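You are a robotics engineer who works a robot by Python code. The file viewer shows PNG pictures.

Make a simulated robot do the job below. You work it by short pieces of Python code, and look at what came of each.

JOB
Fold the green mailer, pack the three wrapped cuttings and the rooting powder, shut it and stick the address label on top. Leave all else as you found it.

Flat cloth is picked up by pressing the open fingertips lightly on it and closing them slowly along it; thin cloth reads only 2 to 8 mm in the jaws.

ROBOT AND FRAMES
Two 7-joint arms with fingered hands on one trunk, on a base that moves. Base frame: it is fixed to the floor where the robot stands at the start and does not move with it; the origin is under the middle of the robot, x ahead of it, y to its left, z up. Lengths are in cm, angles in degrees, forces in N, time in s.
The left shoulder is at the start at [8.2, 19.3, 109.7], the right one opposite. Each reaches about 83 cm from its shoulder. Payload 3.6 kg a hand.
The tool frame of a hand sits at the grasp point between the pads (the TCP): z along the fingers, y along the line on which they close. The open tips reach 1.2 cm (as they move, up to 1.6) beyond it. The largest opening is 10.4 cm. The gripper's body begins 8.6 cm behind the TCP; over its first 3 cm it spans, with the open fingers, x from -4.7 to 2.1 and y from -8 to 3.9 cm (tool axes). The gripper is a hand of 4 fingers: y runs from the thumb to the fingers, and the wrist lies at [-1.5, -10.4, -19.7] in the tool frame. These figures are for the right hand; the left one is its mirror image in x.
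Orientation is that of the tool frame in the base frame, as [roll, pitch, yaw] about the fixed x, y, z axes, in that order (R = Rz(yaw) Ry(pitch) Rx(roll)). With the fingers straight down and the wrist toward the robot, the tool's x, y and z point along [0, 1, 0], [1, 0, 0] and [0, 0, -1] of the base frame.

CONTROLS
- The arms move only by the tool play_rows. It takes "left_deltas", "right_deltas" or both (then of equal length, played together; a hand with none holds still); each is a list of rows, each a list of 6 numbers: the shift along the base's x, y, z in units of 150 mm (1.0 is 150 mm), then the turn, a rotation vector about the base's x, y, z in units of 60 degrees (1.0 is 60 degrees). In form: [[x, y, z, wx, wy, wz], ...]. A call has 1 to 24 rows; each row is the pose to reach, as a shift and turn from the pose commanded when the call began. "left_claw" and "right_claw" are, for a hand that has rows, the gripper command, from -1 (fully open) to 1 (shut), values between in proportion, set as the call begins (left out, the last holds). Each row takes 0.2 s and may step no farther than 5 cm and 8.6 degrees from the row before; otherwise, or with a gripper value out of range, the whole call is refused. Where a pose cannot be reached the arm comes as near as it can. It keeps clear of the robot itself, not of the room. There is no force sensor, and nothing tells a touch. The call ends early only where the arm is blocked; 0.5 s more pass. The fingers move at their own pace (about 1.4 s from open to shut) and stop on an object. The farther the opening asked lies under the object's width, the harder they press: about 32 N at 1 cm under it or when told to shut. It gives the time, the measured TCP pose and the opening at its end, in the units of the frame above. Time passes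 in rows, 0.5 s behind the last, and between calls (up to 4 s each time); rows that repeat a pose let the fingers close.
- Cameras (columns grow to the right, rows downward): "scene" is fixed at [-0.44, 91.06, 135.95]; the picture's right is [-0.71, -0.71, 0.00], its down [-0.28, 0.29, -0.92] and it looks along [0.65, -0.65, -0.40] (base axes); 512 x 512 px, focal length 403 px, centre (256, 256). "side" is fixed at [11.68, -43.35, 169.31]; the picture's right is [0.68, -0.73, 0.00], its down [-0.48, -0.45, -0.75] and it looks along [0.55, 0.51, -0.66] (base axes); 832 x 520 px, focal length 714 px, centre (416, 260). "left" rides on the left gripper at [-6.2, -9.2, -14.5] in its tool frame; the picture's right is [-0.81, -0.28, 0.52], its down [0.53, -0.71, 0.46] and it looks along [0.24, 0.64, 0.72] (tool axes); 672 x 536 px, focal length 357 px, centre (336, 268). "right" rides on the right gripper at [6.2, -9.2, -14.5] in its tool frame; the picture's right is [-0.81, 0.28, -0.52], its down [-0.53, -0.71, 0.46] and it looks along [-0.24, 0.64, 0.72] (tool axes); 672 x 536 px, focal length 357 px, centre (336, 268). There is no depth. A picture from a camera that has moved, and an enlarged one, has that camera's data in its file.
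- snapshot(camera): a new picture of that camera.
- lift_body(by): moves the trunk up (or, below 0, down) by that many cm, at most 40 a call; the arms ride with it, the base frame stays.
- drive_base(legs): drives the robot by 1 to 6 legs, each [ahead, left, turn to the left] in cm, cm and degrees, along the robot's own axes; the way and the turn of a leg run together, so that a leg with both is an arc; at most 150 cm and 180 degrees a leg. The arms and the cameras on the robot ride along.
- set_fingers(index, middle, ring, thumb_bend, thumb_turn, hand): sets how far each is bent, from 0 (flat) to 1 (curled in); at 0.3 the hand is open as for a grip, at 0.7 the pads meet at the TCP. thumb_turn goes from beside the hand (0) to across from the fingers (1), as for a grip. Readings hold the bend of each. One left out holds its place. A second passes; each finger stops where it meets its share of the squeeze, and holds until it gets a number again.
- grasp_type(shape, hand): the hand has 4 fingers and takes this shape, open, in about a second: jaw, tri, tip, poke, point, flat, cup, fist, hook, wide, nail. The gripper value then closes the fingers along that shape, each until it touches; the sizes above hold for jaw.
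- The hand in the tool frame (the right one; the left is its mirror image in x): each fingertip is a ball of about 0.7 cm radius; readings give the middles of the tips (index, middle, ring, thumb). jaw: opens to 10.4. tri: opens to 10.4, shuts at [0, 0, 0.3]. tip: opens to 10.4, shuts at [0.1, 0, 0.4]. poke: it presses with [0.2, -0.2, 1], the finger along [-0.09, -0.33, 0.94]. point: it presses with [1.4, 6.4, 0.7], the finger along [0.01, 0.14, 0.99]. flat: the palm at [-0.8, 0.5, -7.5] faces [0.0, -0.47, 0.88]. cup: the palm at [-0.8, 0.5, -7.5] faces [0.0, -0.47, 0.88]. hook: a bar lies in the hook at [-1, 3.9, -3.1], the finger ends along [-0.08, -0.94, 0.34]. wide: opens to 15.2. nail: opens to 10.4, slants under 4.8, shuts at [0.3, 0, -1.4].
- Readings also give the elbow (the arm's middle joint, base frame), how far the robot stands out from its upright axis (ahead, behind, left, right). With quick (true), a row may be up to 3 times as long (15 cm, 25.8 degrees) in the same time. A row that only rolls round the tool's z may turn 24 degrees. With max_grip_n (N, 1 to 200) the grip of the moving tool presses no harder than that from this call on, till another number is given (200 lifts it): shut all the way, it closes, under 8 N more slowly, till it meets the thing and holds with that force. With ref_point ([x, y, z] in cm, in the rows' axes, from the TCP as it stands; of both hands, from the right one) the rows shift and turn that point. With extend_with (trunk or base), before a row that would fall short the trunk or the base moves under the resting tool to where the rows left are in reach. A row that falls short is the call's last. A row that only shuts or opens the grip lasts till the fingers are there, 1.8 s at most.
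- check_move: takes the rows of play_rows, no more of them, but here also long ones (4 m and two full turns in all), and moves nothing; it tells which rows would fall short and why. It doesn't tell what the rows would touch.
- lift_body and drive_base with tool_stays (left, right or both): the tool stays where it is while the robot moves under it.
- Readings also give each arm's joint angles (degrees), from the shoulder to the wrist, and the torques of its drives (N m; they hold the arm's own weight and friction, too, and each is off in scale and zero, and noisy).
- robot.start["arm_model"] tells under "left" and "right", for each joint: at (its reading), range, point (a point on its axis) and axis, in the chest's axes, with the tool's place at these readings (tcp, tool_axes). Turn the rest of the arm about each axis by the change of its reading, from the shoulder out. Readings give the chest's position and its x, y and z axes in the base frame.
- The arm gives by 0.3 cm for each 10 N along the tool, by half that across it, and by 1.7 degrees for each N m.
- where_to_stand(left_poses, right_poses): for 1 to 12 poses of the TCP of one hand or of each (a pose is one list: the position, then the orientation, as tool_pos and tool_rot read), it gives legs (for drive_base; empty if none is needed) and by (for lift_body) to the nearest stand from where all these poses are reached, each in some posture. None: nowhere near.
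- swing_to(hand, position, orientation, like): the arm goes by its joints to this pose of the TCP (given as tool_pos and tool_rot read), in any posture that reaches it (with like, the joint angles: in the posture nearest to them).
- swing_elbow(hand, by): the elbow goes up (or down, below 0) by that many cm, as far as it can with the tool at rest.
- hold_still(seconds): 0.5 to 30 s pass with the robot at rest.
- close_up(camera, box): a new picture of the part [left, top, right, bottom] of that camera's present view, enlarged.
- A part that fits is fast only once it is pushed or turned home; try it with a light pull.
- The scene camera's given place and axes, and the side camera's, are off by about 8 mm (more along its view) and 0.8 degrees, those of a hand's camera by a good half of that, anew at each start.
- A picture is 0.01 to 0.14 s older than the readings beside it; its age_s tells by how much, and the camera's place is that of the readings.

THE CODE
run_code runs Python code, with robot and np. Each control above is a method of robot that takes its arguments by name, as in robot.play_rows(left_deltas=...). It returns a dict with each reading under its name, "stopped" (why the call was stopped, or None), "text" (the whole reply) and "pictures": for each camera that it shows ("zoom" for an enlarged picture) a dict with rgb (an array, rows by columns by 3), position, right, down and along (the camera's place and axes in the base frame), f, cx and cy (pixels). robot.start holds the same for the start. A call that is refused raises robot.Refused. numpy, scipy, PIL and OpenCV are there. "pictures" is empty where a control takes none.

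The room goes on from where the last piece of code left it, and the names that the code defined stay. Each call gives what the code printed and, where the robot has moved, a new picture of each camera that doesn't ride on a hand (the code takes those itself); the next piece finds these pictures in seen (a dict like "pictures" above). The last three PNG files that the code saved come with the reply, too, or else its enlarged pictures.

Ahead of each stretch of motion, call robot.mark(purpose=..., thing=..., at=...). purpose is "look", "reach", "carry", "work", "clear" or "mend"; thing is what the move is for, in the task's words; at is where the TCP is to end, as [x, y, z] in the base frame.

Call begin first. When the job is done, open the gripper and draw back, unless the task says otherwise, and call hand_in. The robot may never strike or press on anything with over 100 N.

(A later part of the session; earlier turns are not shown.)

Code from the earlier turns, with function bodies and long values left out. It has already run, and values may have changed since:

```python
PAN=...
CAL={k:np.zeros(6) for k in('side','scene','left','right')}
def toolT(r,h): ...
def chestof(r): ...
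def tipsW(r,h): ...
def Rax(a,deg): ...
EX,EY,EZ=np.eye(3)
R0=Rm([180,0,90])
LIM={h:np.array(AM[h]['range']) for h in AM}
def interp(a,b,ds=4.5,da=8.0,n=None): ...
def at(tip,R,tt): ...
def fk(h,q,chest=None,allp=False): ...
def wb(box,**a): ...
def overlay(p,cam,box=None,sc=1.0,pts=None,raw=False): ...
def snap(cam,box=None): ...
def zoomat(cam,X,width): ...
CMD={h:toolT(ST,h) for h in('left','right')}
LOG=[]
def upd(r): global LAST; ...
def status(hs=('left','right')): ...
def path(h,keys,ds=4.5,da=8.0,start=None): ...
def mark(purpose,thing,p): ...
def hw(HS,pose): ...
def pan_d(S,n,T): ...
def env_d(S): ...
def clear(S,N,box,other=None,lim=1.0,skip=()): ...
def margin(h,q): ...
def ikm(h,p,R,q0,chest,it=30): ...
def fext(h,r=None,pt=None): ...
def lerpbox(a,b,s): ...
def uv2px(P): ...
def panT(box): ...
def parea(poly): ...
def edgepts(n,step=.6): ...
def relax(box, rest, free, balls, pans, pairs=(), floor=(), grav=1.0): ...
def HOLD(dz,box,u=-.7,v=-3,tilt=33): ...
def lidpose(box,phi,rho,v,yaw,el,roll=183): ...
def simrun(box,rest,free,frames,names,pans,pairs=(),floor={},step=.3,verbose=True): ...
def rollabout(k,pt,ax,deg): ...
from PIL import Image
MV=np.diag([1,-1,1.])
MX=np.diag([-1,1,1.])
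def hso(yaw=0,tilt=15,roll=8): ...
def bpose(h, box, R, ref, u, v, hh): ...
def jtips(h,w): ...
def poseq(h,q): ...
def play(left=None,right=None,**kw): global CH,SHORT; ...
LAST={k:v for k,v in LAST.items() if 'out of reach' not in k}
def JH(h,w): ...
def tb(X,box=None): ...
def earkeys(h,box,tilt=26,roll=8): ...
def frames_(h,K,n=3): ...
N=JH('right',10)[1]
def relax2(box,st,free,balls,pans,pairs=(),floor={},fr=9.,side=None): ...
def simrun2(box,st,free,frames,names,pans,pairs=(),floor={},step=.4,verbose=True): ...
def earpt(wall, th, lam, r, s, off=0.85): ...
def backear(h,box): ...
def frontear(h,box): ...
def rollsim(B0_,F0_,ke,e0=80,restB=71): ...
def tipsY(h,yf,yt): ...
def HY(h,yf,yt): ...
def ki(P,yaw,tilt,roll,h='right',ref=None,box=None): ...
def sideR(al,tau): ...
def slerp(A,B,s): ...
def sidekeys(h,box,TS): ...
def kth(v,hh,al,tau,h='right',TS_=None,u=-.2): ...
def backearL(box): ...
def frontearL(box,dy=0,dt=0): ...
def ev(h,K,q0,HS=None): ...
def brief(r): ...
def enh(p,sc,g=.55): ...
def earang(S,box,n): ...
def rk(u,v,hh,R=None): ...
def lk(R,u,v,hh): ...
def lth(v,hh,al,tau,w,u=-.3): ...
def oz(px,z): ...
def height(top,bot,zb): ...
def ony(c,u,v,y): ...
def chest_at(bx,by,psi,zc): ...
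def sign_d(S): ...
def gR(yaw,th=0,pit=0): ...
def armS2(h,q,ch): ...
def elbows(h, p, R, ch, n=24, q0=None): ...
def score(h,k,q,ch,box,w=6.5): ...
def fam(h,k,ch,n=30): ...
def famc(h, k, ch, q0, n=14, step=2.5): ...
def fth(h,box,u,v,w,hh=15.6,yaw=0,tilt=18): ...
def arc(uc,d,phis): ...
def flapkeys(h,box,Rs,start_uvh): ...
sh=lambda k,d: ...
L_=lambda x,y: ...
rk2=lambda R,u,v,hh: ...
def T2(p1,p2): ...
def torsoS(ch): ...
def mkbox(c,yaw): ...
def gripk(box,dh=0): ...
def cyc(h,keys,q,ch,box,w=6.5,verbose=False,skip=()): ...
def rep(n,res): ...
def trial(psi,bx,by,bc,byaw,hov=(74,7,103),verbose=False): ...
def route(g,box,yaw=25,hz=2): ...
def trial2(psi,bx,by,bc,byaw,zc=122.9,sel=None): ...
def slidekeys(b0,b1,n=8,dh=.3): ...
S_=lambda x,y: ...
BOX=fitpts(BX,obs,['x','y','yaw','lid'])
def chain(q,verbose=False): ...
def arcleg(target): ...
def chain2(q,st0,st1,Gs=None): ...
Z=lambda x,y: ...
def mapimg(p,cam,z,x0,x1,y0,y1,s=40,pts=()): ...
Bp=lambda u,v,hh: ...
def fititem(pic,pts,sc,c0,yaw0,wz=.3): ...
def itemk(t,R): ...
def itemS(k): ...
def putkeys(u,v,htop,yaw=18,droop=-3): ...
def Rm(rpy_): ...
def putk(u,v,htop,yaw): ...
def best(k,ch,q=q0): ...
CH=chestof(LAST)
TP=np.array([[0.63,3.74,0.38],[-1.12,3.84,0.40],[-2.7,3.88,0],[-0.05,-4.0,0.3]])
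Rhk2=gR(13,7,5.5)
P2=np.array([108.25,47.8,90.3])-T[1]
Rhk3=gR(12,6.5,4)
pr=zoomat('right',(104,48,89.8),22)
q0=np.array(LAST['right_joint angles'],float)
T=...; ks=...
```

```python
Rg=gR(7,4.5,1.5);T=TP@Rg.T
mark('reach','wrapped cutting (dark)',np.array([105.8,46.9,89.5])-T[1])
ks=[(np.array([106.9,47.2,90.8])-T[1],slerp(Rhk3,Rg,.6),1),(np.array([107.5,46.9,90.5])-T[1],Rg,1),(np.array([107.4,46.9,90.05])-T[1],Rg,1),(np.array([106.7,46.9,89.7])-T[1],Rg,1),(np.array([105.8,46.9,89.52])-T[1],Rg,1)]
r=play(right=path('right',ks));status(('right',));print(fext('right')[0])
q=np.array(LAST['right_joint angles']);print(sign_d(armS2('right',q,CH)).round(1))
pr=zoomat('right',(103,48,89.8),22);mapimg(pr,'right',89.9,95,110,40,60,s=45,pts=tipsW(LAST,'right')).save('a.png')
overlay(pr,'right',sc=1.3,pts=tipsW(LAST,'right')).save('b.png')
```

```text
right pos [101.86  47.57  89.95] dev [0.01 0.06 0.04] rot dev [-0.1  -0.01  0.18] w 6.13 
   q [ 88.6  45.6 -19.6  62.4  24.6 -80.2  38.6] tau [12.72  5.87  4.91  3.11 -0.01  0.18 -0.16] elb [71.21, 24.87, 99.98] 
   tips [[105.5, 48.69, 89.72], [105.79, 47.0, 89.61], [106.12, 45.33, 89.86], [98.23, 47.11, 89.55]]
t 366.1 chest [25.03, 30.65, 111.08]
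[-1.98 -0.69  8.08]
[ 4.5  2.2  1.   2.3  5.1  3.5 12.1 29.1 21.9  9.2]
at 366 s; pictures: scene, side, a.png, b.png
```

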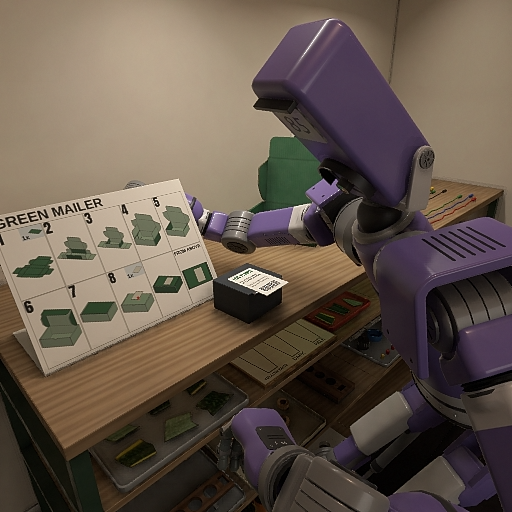

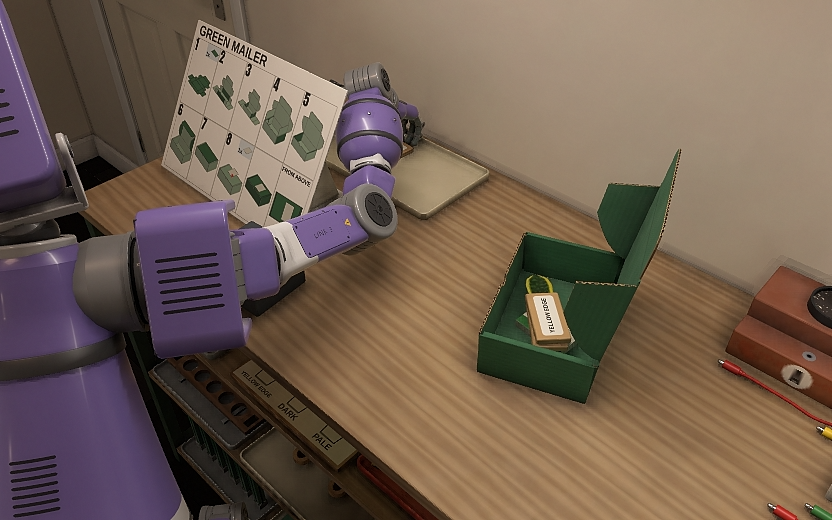

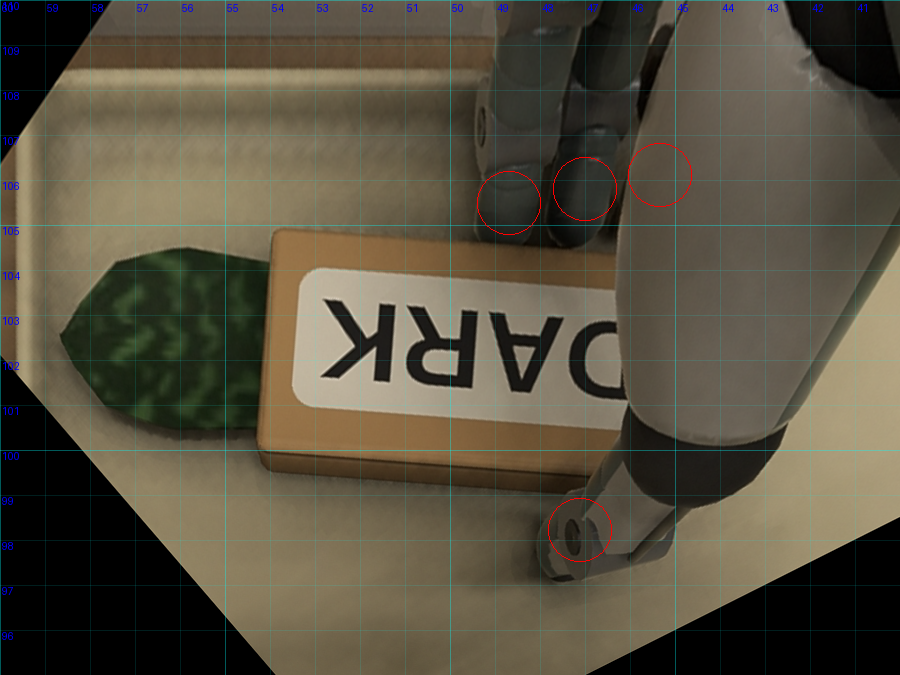

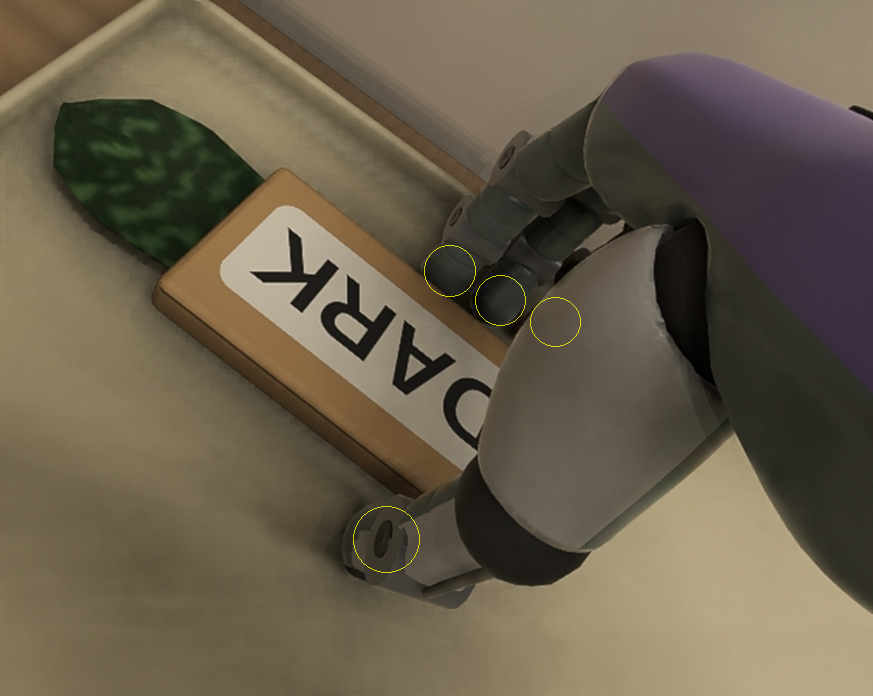

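```python
k=(CMD['right'][0]+[.1,0,-.1],gR(7,3.5,1.2))
r=play(right=[k]*4,right_claw=1,max_grip_n=9);status(('right',));print(fext('right')[0]);print(np.array(LAST['right_fingertips']))
pr=zoomat('right',(102,48,89.8),22);overlay(pr,'right',sc=1.3,pts=tipsW(LAST,'right')).save('a.png')
```

```text
right pos [101.92  47.48  89.78] dev [-0.03 -0.03 -0.03] rot dev [-0.12  0.19  0.04] w 4.96 
   q [ 89.8  45.1 -20.3  60.8  24.  -80.5  37.8] tau [11.5   6.82  4.65  3.13 -0.2   0.23 -0.11] elb [71.38, 25.17, 100.06] 
   tips [[104.88, 48.51, 89.38], [104.72, 46.83, 89.34], [104.63, 45.19, 89.69], [98.28, 47.02, 89.41]]
t 367.4 chest [25.01, 30.65, 111.07]
[-3.41 -0.13  9.28]
[[ 0.63  3.06  0.49]
 [-1.02  2.69  0.43]
 [-2.61  2.41 -0.02]
 [-0.03 -3.67  0.3 ]]
at 367 s; pictures: scene, side, a.png
```

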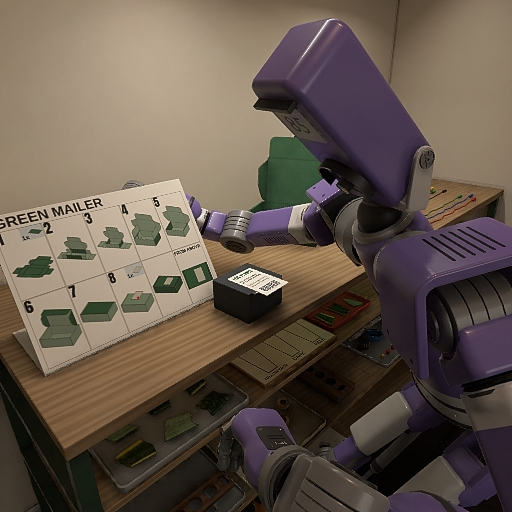

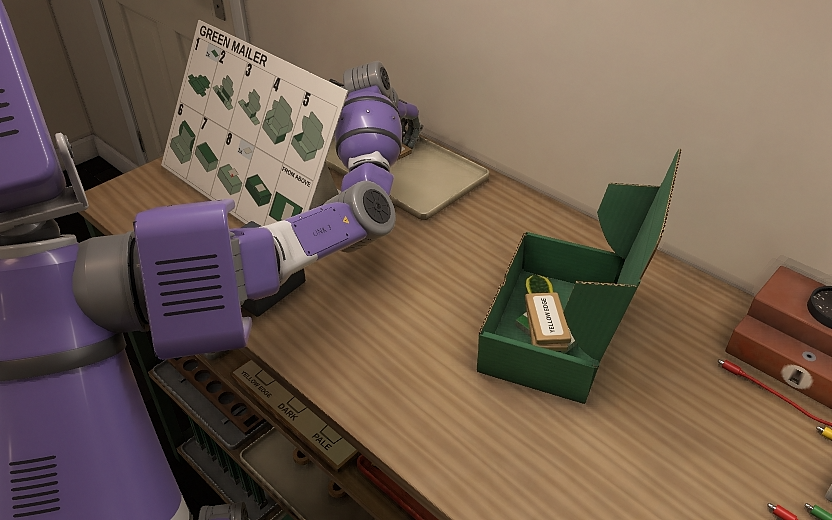

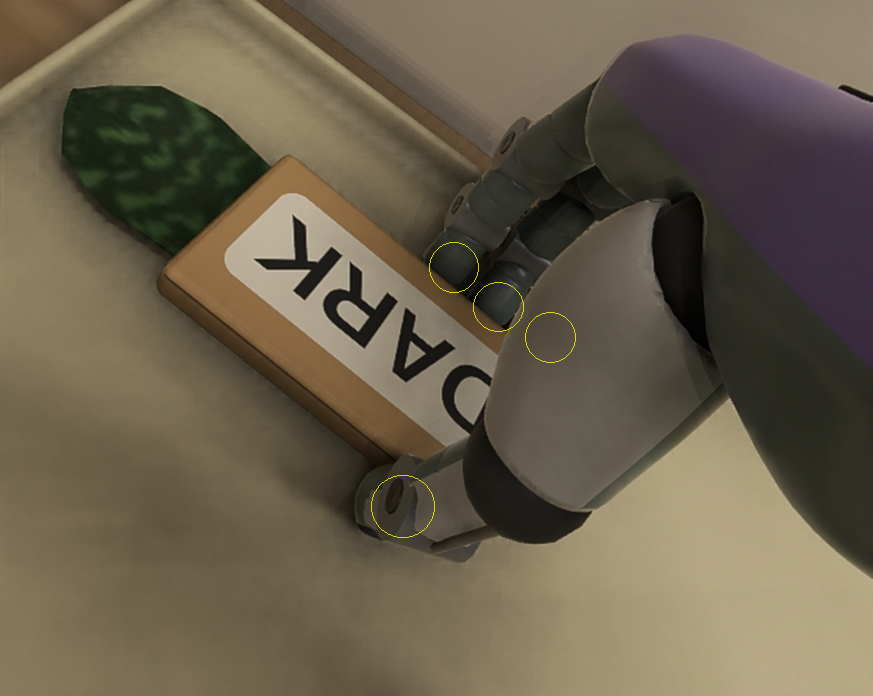

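```python
q0=np.array(LAST['right_joint angles'],float);P,Rc=CMD['right']
Rw=gR(7,3.5,1.2)
ks=[(P+[0,-.2,.45],Rc,1),(P+[-.2,-1.6,.9],Rc,1),(np.array([99.5,35,91.2]),Rw)]
res=cyc('right',ks,q0,CH,BOX,w=5,verbose=True);q1=rep('out',res)
q=q1
for zc in(114,117,120,123):
    ch=chest_at(21.43,25.4,54.2,zc);q,e,_=ikm('right',ks[-1][0]+[0,0,zc-111],Rw,q,ch,60)
    print(zc,q.round(0),round(e,2),env_d(np.vstack([armS2('right',q,ch),hw(JH('right',5),(ks[-1][0]+[0,0,zc-111],Rw))]))['sign'].min().round(1))
mark('carry','wrapped cutting (dark)',Bp(-.4,-1.5,4.8))
r=play(right=path('right',ks,ds=3.5));status(('right',));print(np.array(LAST['right_fingertips']))
pr=zoomat('right',CMD['right'][0]+[0,2,0],22);overlay(pr,'right',sc=1.3,pts=tipsW(LAST,'right')).save('a.png')
z=zoomat('side',CMD['right'][0]+[0,2,0],28);Image.fromarray(z['rgb']).save('b.png')
```

```text
[102.  47.  90.] [ 90.  45. -20.  61.  24. -81.  38.] elb [ 71.  25. 100.] e 0.0 sign 0.8
    [102.  46.  91.] [ 88.  48. -19.  64.  26. -82.  38.] elb [ 71.  24. 100.] e 0.0 sign 1.2
    [100.  35.  91.] [ 63.  65.  -3.  84.  40. -84.  41.] elb [ 70.  12. 100.] e 0.0 sign 6.1
   out [ 63.  65.  -3.  84.  40. -84.  41.] sign 0.8 disp 2.9 wall 3.0 | m30(j6) e0.0 tot30
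114 [ 63.  64.  -5.  83.  39. -84.  40.] 0.0 5.4
117 [ 62.  63.  -7.  82.  38. -84.  40.] 0.0 5.2
120 [ 62.  62.  -8.  80.  37. -83.  39.] 0.0 5.6
123 [ 62.  61.  -9.  79.  37. -83.  39.] 0.0 6.3
right pos [99.49 35.05 91.04] dev [-0.01  0.05 -0.16] rot dev [-0.1  -0.01  0.23] w 4.51 
   q [ 62.4  65.1  -3.8  84.6  40.3 -83.1  41.2] tau [ 9.21 12.23  8.37  2.42 -0.31  0.43 -0.13] elb [70.19, 12.01, 99.95] 
   tips [[102.28, 36.05, 90.71], [102.18, 34.42, 90.66], [102.13, 32.69, 90.94], [96.01, 34.72, 90.65]]
t 369.1 chest [25.11, 30.56, 111.06]
[[ 0.62  2.89  0.43]
 [-0.99  2.58  0.38]
 [-2.68  2.32 -0.01]
 [ 0.09 -3.5   0.32]]
at 369 s; pictures: scene, side, a.png, b.png
```

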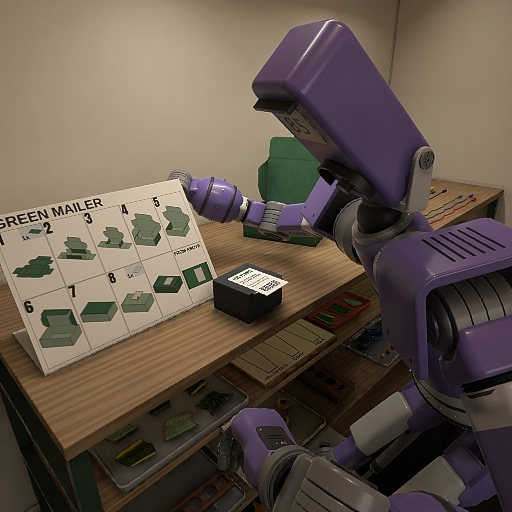

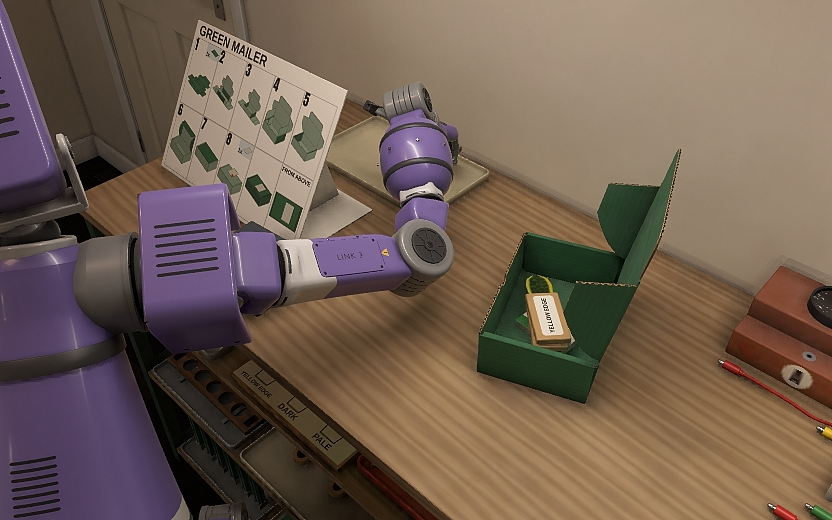

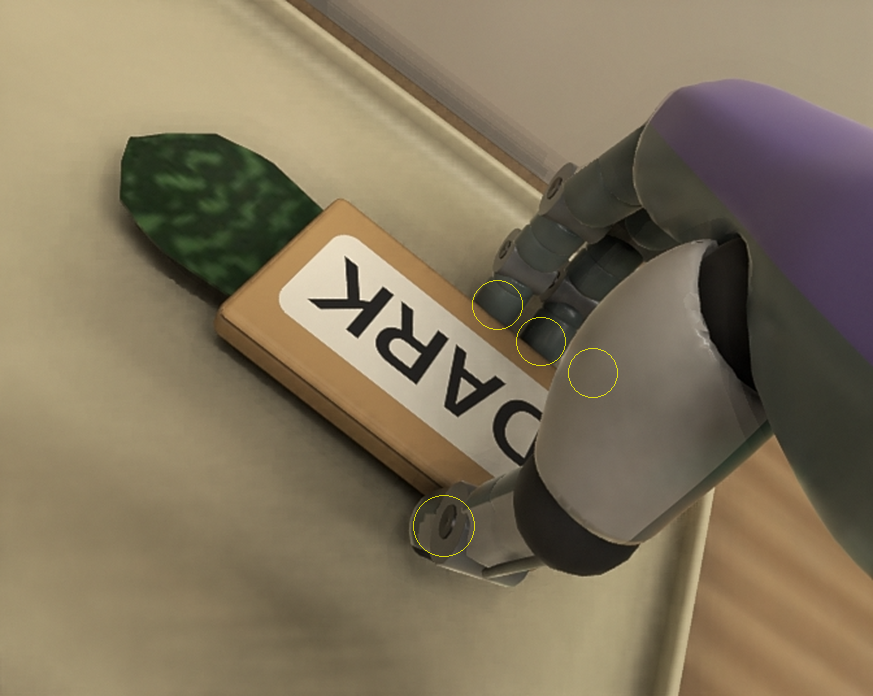

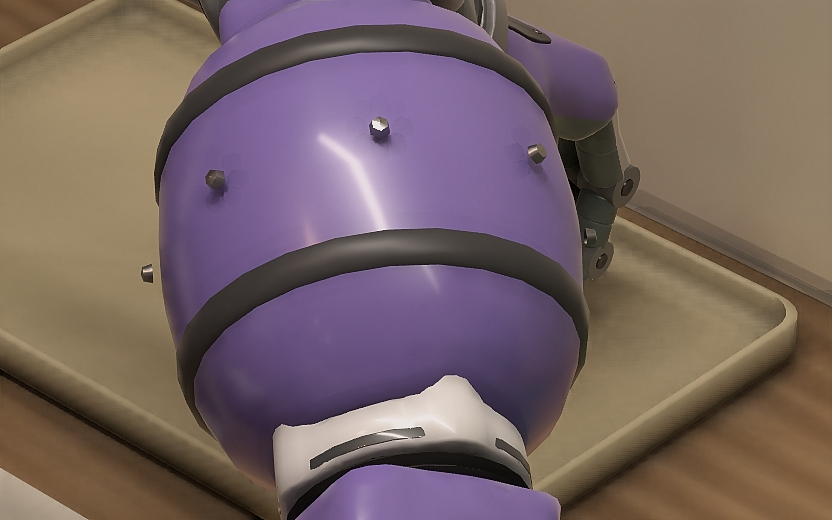

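```python
t,Ri=fititem(pr,{'A':(341,199),'D':(219,315),'tip':(130,138)},1.3,(99.3,37,91.1),-4,wz=1.0)
p,R=toolT(LAST,'right');INH=(R.T@(t-p),R.T@Ri);print(INH[0],itemS((p,R)).round(1))
ch=chest_at(21.43,25.4,54.2,123);P1=CMD['right'][0]+[0,0,12];Rc=CMD['right'][1]
q1=ikm('right',P1,Rc,np.array(LAST['right_joint angles'],float),ch,60)[0]
def putk2(u,v,htop,yaw,droop=0):
    Ri=Rax(EZ,BOX['yaw']+yaw)@Rax(EX,droop);kf=itemk(Bp(u,v,htop),Ri)
    return [(np.array([93,22,101.5]),slerp(Rc,kf[1],.35)),(itemk(Bp(-11,4.5,12),Ri)[0],slerp(Rc,kf[1],.8)),itemk(Bp(u-1.2,v+.5,11),Ri),itemk(Bp(u,v,7.5),Ri),itemk(Bp(u,v,htop+1.2),Ri),kf]
for yaw in (12,18,24):
  for u,v in((-.4,-1.0),(-.4,0)):
    ks=putk2(u,v,4.9,yaw);rep('%d %s %s'%(yaw,u,v),cyc('right',ks,q1,ch,BOX,w=4.8))
    print('      item:',[clear(itemS(k),list('abcdefghi'),BOX,lim=1.5,skip=('base','table')) for k in ks[1:]], '| open:',clear(hw(JH('right',6.2),ks[-1]),N,BOX,lim=1.5))
```

```text
[98.95 36.53 91.11 -3.15  1.99  1.8 ] [-0.03 -0.01  0.    0.02  0.03 -0.    0.01  0.02  0.02]
[ 1.53 -0.35  0.02] [[101.7  41.4  90.2   0.2]
 [ 96.7  41.7  90.4   0.2]
 [101.1  31.4  89.9   0.2]
 [ 96.2  31.7  90.    0.2]
 [ 99.5  46.   90.8   0.2]
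 [101.3  43.9  90.7   0.2]
 [ 97.3  44.1  90.8   0.2]
 [101.4  36.4  90.    0.2]
 [ 96.4  36.7  90.2   0.2]]
   12 -0.4 -1.0 [-15.  27.  75. 114.  19. -91.  50.] lid 2.2 B 2.2 F 2.3 | m7(j6) e0.0 tot113
      item: ['', '', '', '', ''] | open: 
   12 -0.4 0 [-15.  28.  73. 113.  18. -91.  51.] lid 2.2 B 2.2 F 2.4 | m7(j6) e0.0 tot112
      item: ['', '', '', '', ''] | open: 
   18 -0.4 -1.0 [-15.  26.  76. 114.  22. -88.  43.] lid 2.0 B 2.0 F 2.5 | m10(j6) e0.0 tot114
      item: ['', '', '', '', ''] | open: 
   18 -0.4 0 [-15.  27.  75. 112.  22. -88.  44.] lid 2.0 B 2.0 F 2.5 | m10(j6) e0.0 tot114
      item: ['', '', '', '', ''] | open: 
   24 -0.4 -1.0 [-15.  25.  78. 113.  26. -85.  36.] lid 1.8 B 1.8 F 2.5 fR 3.5 | m13(j6) e0.0 tot115
      item: ['', '', '', '', ''] | open: B:1.42(ring2)
   24 -0.4 0 [-15.  26.  77. 112.  25. -85.  37.] lid 1.8 B 1.8 F 2.6 | m13(j6) e0.0 tot115
      item: ['', '', '', '', ''] | open: B:1.42(ring2)
at 369 s; pictures: none, as the robot has not moved
```

```python
r=upd(robot.lift_body(by=12));CH=chestof(LAST)
for h in('left','right'):CMD[h]=toolT(LAST,h)
print(CMD['right'][0],LAST['right_grip_width'],CH[0],r.get('stopped'))
q1=np.array(LAST['right_joint angles'],float);Rc=CMD['right'][1]
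ks=putk2(-.5,-1.0,4.9,20);res=cyc('right',ks,q1,CH,BOX,w=4.8);rep('carry',res)
assert min(res[1].values())>1.5 and CMD['right'][0][2]>100 and LAST['right_grip_width']>4
r=play(right=path('right',ks[:4],ds=4.0,da=7));status(('right',));print(np.array(LAST['right_fingertips']))
pr=snap('right');overlay(pr,'right',BOX,sc=1.5,pts=itemS(toolT(LAST,'right'))).save('a.png')
z=zoomat('side',Bp(0,0,4),32);overlay(z,'side',None,sc=1.2,pts=itemS(toolT(LAST,'right'))).save('b.png')
```

```text
[ 99.48  35.12 102.97] 4.48 [ 23.57  28.5  122.8 ] None
   carry [ -9.  24.  79. 114.  20. -90.  35.] lid 2.0 B 2.0 F 2.5 | m8(j6) e0.0 tot104
right pos [80.47 -7.26 95.58] dev [-0.04  0.    0.06] rot dev [-0.05 -0.2   0.17] w 4.49 
   q [ -6.2  26.1  82.3 115.2  19.5 -94.7  31.4] tau [-2.78 10.67  5.33  3.97 -0.31  0.49 -0.06] elb [46.49, -1.21, 98.33] 
   tips [[83.13, -8.71, 95.34], [81.94, -9.62, 95.31], [80.56, -10.84, 95.66], [77.66, -5.19, 95.12]]
t 374.4 chest [23.68, 28.63, 122.84]
[[ 0.45  2.98  0.4 ]
 [-0.99  2.58  0.38]
 [-2.79  2.25 -0.03]
 [-0.07 -3.51  0.29]]
at 374 s; pictures: scene, side, a.png, b.png
```

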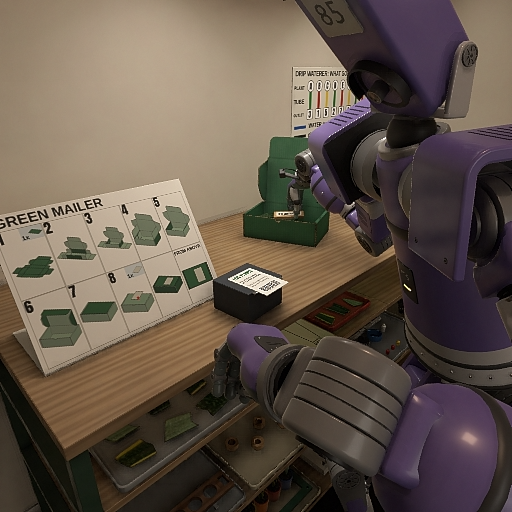

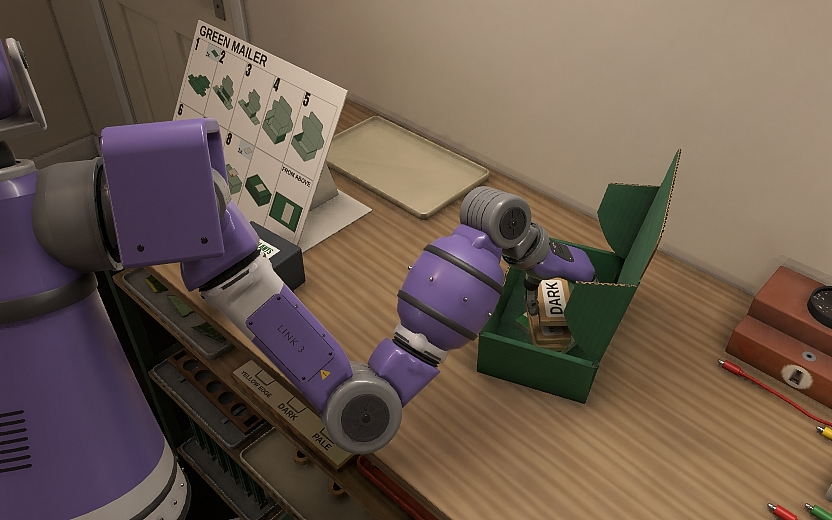

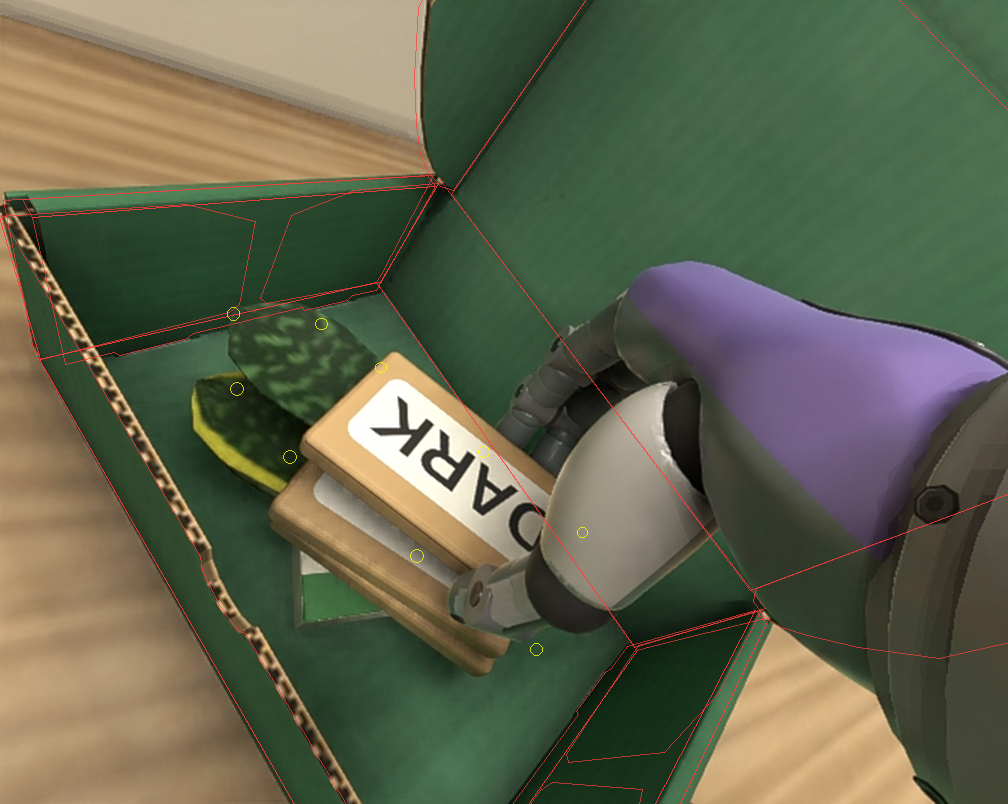

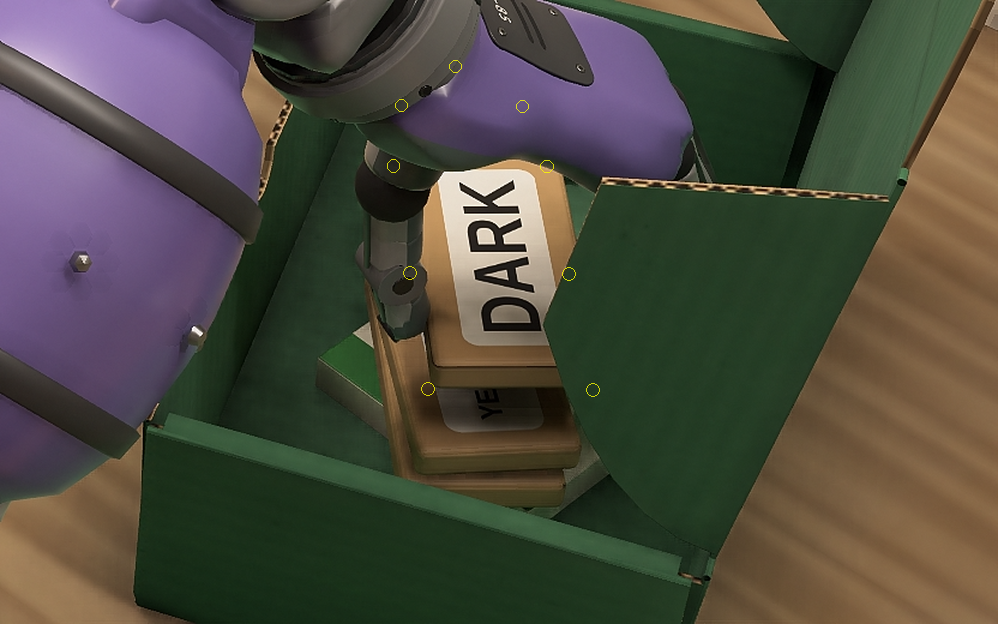

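```python
kf=(ks[-1][0]+[0,0,.08],ks[-1][1])
r=play(right=path('right',[(*ks[4],1),(*kf,2)]));print(fext('right')[0],toolT(LAST,'right')[0]-kf[0])
mark('clear','wrapped cutting (dark)',kf[0]+[0,0,6.5])
r=play(right=[kf]*2,right_claw=1-2*6.4/15.2);status(('right',))
pr=snap('right');overlay(pr,'right',BOX,sc=1.5).save('a.png')
z=zoomat('side',Bp(0,0,4),32);overlay(z,'side',None,sc=1.2).save('b.png')
```

```text
[-2.04  0.89  8.61] [0.01 0.1  0.17]
right pos [80.55 -7.19 93.07] dev [0.04 0.07 0.07] rot dev [ 0.01 -0.12  0.07] w 6.54 
   q [ -5.6  23.5  80.2 113.9  17.8 -90.7  31.4] tau [-3.28 10.3   5.62  3.97 -0.24  0.52 -0.1 ] elb [45.1, -0.21, 97.8] 
   tips [[84.05, -9.07, 92.87], [82.95, -10.45, 92.82], [82.02, -11.85, 93.07], [77.29, -4.73, 92.61]]
t 376.9 chest [23.68, 28.62, 122.84]
at 377 s; pictures: scene, side, a.png, b.png
```

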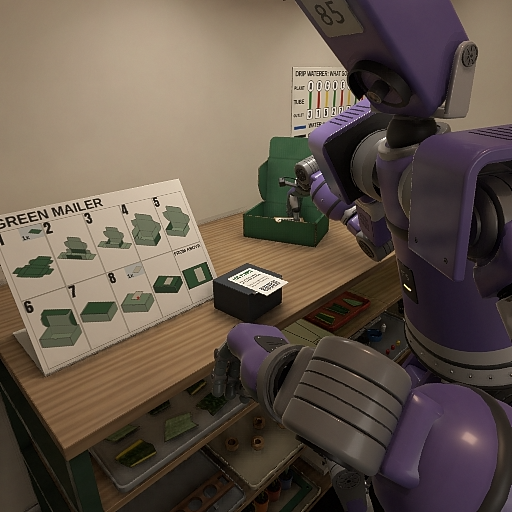

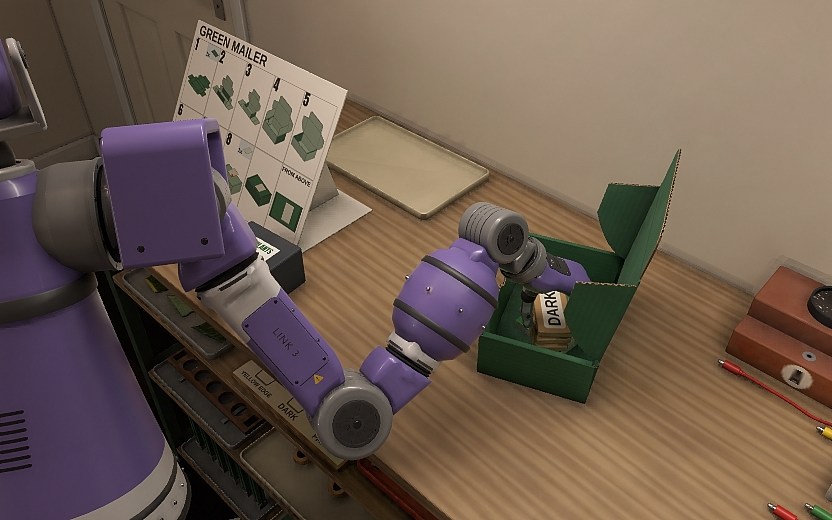

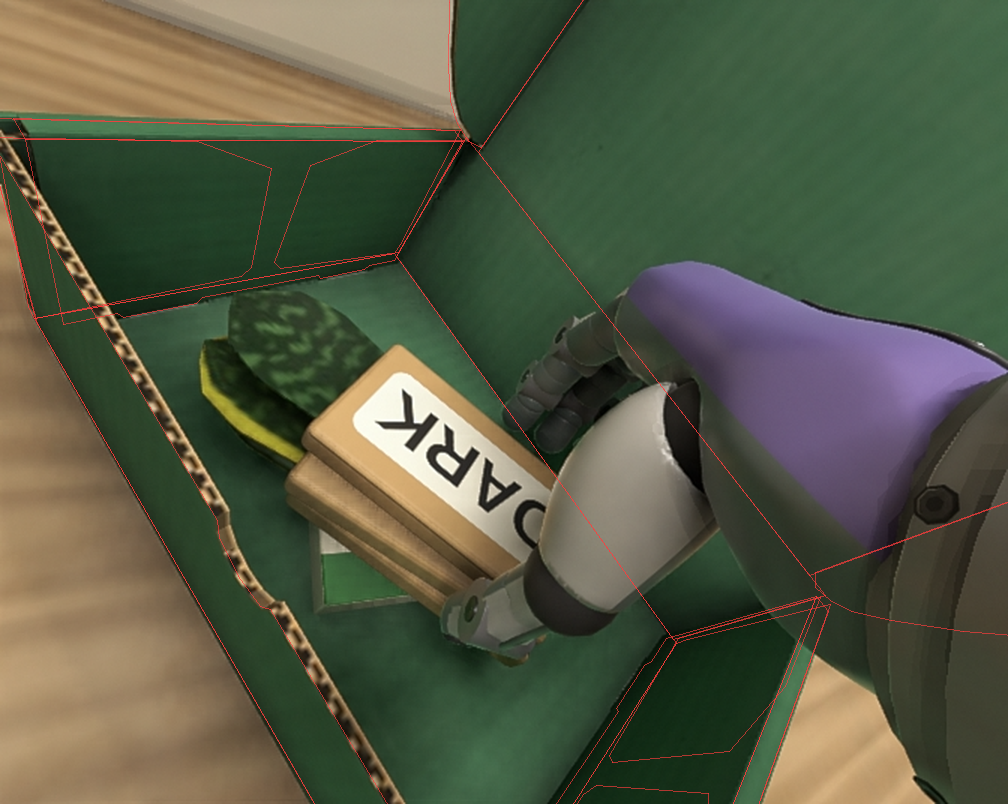

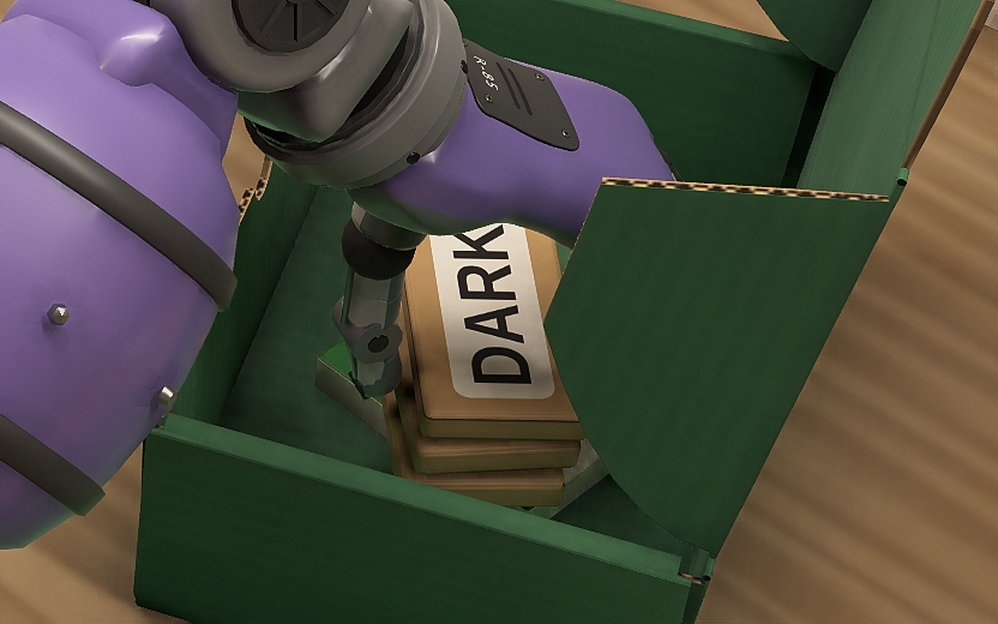

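```python
seen_=[]
for L_ in LOG:
    if 'robot x, y, heading' in L_:
        s=(tuple(np.round(L_['robot x, y, heading'],0)),round(L_['chest position'][2]/3)*3)
        if not seen_ or s!=seen_[-1][0]: seen_.append((s,L_['t']))
print(seen_)
print({k:LAST[k] for k in LAST if 'stand' in k})
print(PAN['base'],PAN['F'],PAN['B']);print(R0,MV,MX,CAL)
```

```text
[(((np.float64(-0.0), np.float64(-0.0), np.float64(0.0)), 111), 0.9), (((np.float64(-0.0), np.float64(-0.0), np.float64(0.0)), 123), 2.9), (((np.float64(10.0), np.float64(-3.0), np.float64(0.0)), 123), 4.7), (((np.float64(21.0), np.float64(10.0), np.float64(23.0)), 123), 305.1), (((np.float64(23.0), np.float64(19.0), np.float64(35.0)), 123), 310.2), (((np.float64(21.0), np.float64(25.0), np.float64(54.0)), 123), 313.7), (((np.float64(21.0), np.float64(25.0), np.float64(54.0)), 111), 361.6), (((np.float64(21.0), np.float64(25.0), np.float64(54.0)), 123), 371.1)]
{'stands out': [40.2, 26.0, 51.0, 73.8]}
(None, [(-7.873549999999999, -12.25666), (-7.873549999999999, 12.25666), (7.873549999999999, 12.25666), (7.873549999999999, -12.25666)], None, None) ('base', [(-7.873549999999999, -12.035999999999998), (-7.873549999999999, 12.035999999999998), (-15.596649999999999, 12.035999999999998), (-15.596649999999999, 1.05315), (-14.9447, 0.8525499999999999), (-14.543499999999998, 0.0), (-14.9447, -0.8525499999999999), (-15.596649999999999, -1.05315), (-15.596649999999999, -12.035999999999998)], (-7.873549999999999, 0.0), (0, 1)) ('base', [(7.873549999999999, -12.035999999999998), (7.873549999999999, 12.035999999999998), (15.596649999999999, 12.035999999999998), (15.596649999999999, -12.035999999999998)], (7.873549999999999, 0.0), (0, -1))
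[[ 0.  1.  0.]
 [ 1. -0. -0.]
 [ 0.  0. -1.]] [[ 1.  0.  0.]
 [ 0. -1.  0.]
 [ 0.  0.  1.]] [[-1.  0.  0.]
 [ 0.  1.  0.]
 [ 0.  0.  1.]] {'side': array([ 0.37, -0.  ,  0.09,  0.41, -0.41,  0.06]), 'scene': array([ 0.42,  0.02, -1.59, -0.11, -0.37,  0.41]), 'left': array([ 0.16, -0.39, -0.31,  0.3 ,  0.79,  0.22]), 'right': array([ 0.03, -0.17, -0.53, -0.46, -0.4 ,  0.03])}
at 377 s; pictures: none, as the robot has not moved
```

```python
def lidbox(g,ph,box=None):
    box=box or BOX;return wb(box,lid=180-g-box['a']['B'],tuck=ph)
def tuckF(g,ph,box=None):
    b=lidbox(g,ph,box);R,t=panT(b)['tuck'];return R@np.array([30.842,0,0])+t,R
def pinchk(g,ph,beta,d,v,lead=0,box=None,ps=0):
    o,R=tuckF(g,ph,box);R2=tuckF(g,ph+lead,box)[1];dd,vv,nn=R2.T;b=np.radians(beta)
    y=-nn;z=np.cos(b)*vv-np.sin(b)*dd;Rt=np.c_[np.cross(y,z),y,z]@Rax(EX,ps)
    return (o+R@np.array([d,v,0])-Rt@np.array([0,0,.3]),Rt)
def gL(yaw,th=0,pit=0): return gR(yaw,-th,pit)
BY=BOX['yaw']
def pushk(g,ph,d,v,R,tip,box=None,r=.82):
    o,Rt=tuckF(g,ph,box);return at(o+Rt@np.array([d,v,-r]),R,tip)
rng=np.random.default_rng(0)
def iks(h,k,ch,n=24):
    out=[]
    for i in range(n):
        q,e,P=ikm(h,*k,rng.uniform(*LIM[h].T),ch,60)
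        if e<.1 and not any(abs(q-o).max()<22 for o in out):out.append(q)
    return out
def cyc2(h,keys,q,ch):
    # keys: (p,R,w,box)
    worst={};mm=np.full(7,999.);we=0;tot=0;cur=fk(h,q,ch);Q=[]
    for k in keys:
        for p,R in interp(cur,k[:2],ds=6,da=14):
            q1,e,P=ikm(h,p,R,q,ch);tot+=abs(q1-q).max();q=q1;mm=np.minimum(mm,margin(h,q));we=max(we,e)
        A=armS2(h,q,ch);S=np.vstack([hw(JH(h,k[2]),k),A]);D=env_d(S);D['table']=D['table'][60:]
        T=panT(k[3])
        for n in('lid','fL','fR','F','B','sL','sR'):D[n]=pan_d(S,n,T)[0]
        To=torsoS(ch);A2=np.vstack([A[:6],S[60:64]]);D['self']=(np.linalg.norm(A2[:,None,:3]-To[None,:,:3],axis=-1)-A2[:,3:4]-To[None,:,3])
        for n in D:worst[n]=min(worst.get(n,99),D[n].min())
        cur=k[:2];Q.append(q)
    return q,worst,mm,we,tot
import time;t0=time.time()
ch=chest_at(19,-5,-5,123)
for beta in(20,40,60):
    K=[(*pinchk(g,ph,beta,4.2,-4.5,ld),.3,lidbox(g,ph)) for g,ph,ld in((98,-3,-10),(95,20,8),(92,50,10),(88,75,10),(85,100,10))]
    print('beta',beta,[k[0].round(0).tolist() for k in K])
    for q in iks('left',K[0],ch): rep(str(q.round(0)),cyc2('left',K,q,ch))
print(time.time()-t0)
```

```text
beta 20 [[82.0, -18.0, 115.0], [81.0, -16.0, 115.0], [80.0, -13.0, 114.0], [79.0, -11.0, 112.0], [79.0, -10.0, 110.0]]
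Traceback (most recent call last):
  File "code250", line 38, in <module>
    for q in iks('left',K[0],ch): rep(str(q.round(0)),cyc2('left',K,q,ch))
             ~~~^^^^^^^^^^^^^^^^
  File "code250", line 17, in iks
    q,e,P=ikm(h,*k,rng.uniform(*LIM[h].T),ch,60)
          ~~~^^^^^^^^^^^^^^^^^^^^^^^^^^^^^^^^^^^
TypeError: ikm() takes from 5 to 6 positional arguments but 8 were given
at 377 s; pictures: none, as the robot has not moved
```

```python
def iks(h,k,ch,n=24):
    out=[]
    for i in range(n):
        q,e,P=ikm(h,*k[:2],rng.uniform(*LIM[h].T),ch,60)
        if e<.1 and not any(abs(q-o).max()<25 for o in out):out.append(q)
    return out
t0=time.time()
ch=chest_at(19,-5,-5,123)
for beta in(20,40,60):
    K=[(*pinchk(g,ph,beta,4.2,-4.5,ld),.3,lidbox(g,ph)) for g,ph,ld in((98,-3,-10),(95,20,8),(92,50,10),(88,75,10),(85,100,10))]
    print('beta',beta,[k[0].round(0).tolist() for k in K])
    for q in iks('left',K[0],ch): rep(str(q.round(0)),cyc2('left',K,q,ch))
print(time.time()-t0)
```

```text
beta 20 [[82.0, -18.0, 115.0], [81.0, -16.0, 115.0], [80.0, -13.0, 114.0], [79.0, -11.0, 112.0], [79.0, -10.0, 110.0]]
   [ 101.   -1.  -66.   83. -164.   86.  147.] [  41.  -20.  -23.   75. -144.  -58.  141.] fR -1.4 table 0.8 self 1.2 lid 2.8 | m0(j2) e35.9 tot219
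   [ 146.   -5. -124.   83. -121.   55. -172.] [ 115.  -18. -147.   76. -164.  115.   -9.] fR -1.4 self 0.9 lid 2.8 | m0(j3) e16.0 tot166
   [ 76. -23. -30.  83. -21. -85. -68.] [ 39. -23. -18.  75.  29.  55. -36.] fR -1.4 self 0.9 table 0.9 lid 2.8 | m0(j2) e6.1 tot163
   [ 76. -23. -30.  83. 159.  85. 112.] [ 36. -23.   4.  77. 164. -50. 167.] table -2.2 fR -1.4 self 0.9 lid 2.8 | m0(j2) e20.3 tot138
   [ 133.    1. -108.   83.   48.  -67.   -2.] [  84.    6.  -97.   75.  -65. -110.  127.] fR -1.4 lid 2.8 sR 3.4 | m5(j6) e0.0 tot139
beta 40 [[82.0, -18.0, 115.0], [81.0, -16.0, 115.0], [80.0, -13.0, 114.0], [79.0, -11.0, 112.0], [79.0, -10.0, 110.0]]
   [  99.  -12.  -46.   67. -164.   94.  140.] [  44.   -3.  -33.   77. -139.  -55.  157.] table -1.1 fR -1.1 sR 0.5 F 2.1 lid 2.9 | m0(j5) e10.7 tot198
   [ 144.   -6. -119.   67.   86.  -56.  -10.] [ 83.  15. -99.  77. -77. -99. 143.] fR -1.1 sR 0.5 F 1.6 table 2.2 lid 2.9 self 3.2 | m16(j6) e0.0 tot186
   [ 91. -23. -26.  67.  -7. -95. -55.] [ 42.  -6. -28.  77.  33.  53. -18.] table -1.3 fR -1.1 sR 0.5 F 2.1 lid 2.9 | m0(j2) e0.0 tot163
beta 60 [[82.0, -18.0, 115.0], [81.0, -15.0, 115.0], [80.0, -13.0, 114.0], [79.0, -11.0, 112.0], [79.0, -10.0, 110.0]]
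   [124.  -9. -78.  42.  70. -81. -27.] [ 43. -10. -10.  70.  -8.  55.  27.] sR -3.3 F -2.9 table -1.9 fR 1.5 lid 3.0 | m13(j2) e0.0 tot176
   [113. -14. -47.  42.  38. -92. -35.] [ 54.  10. -46.  70.  41.  62.  -1.] sR -3.3 F -2.9 table -1.0 fR 1.5 lid 3.0 | m9(j2) e0.0 tot188
   [ 126.   -8.  -84.   42. -104.   79.  154.] [  60.   15.  -58.   70. -126.  -68.  172.] sR -3.3 F -2.9 table -0.3 fR 1.5 lid 3.0 | m0(j7) e0.6 tot199
   [ 115.  -12.  -55.   42. -134.   89.  148.] [  60.   15.  -58.   70. -126.  -68.  172.] sR -3.3 F -2.9 table -0.3 fR 1.5 lid 3.0 | m0(j7) e0.6 tot189
   [ 148.  -19. -147.   42.  -32.   55.  144.] [  96.   14. -124.   70.  -71. -105.  168.] sR -3.3 F -2.9 self -1.5 table 0.4 fR 1.5 lid 3.0 | m0(j3) e7.9 tot177
6.25636100769043
at 377 s; pictures: none, as the robot has not moved
```

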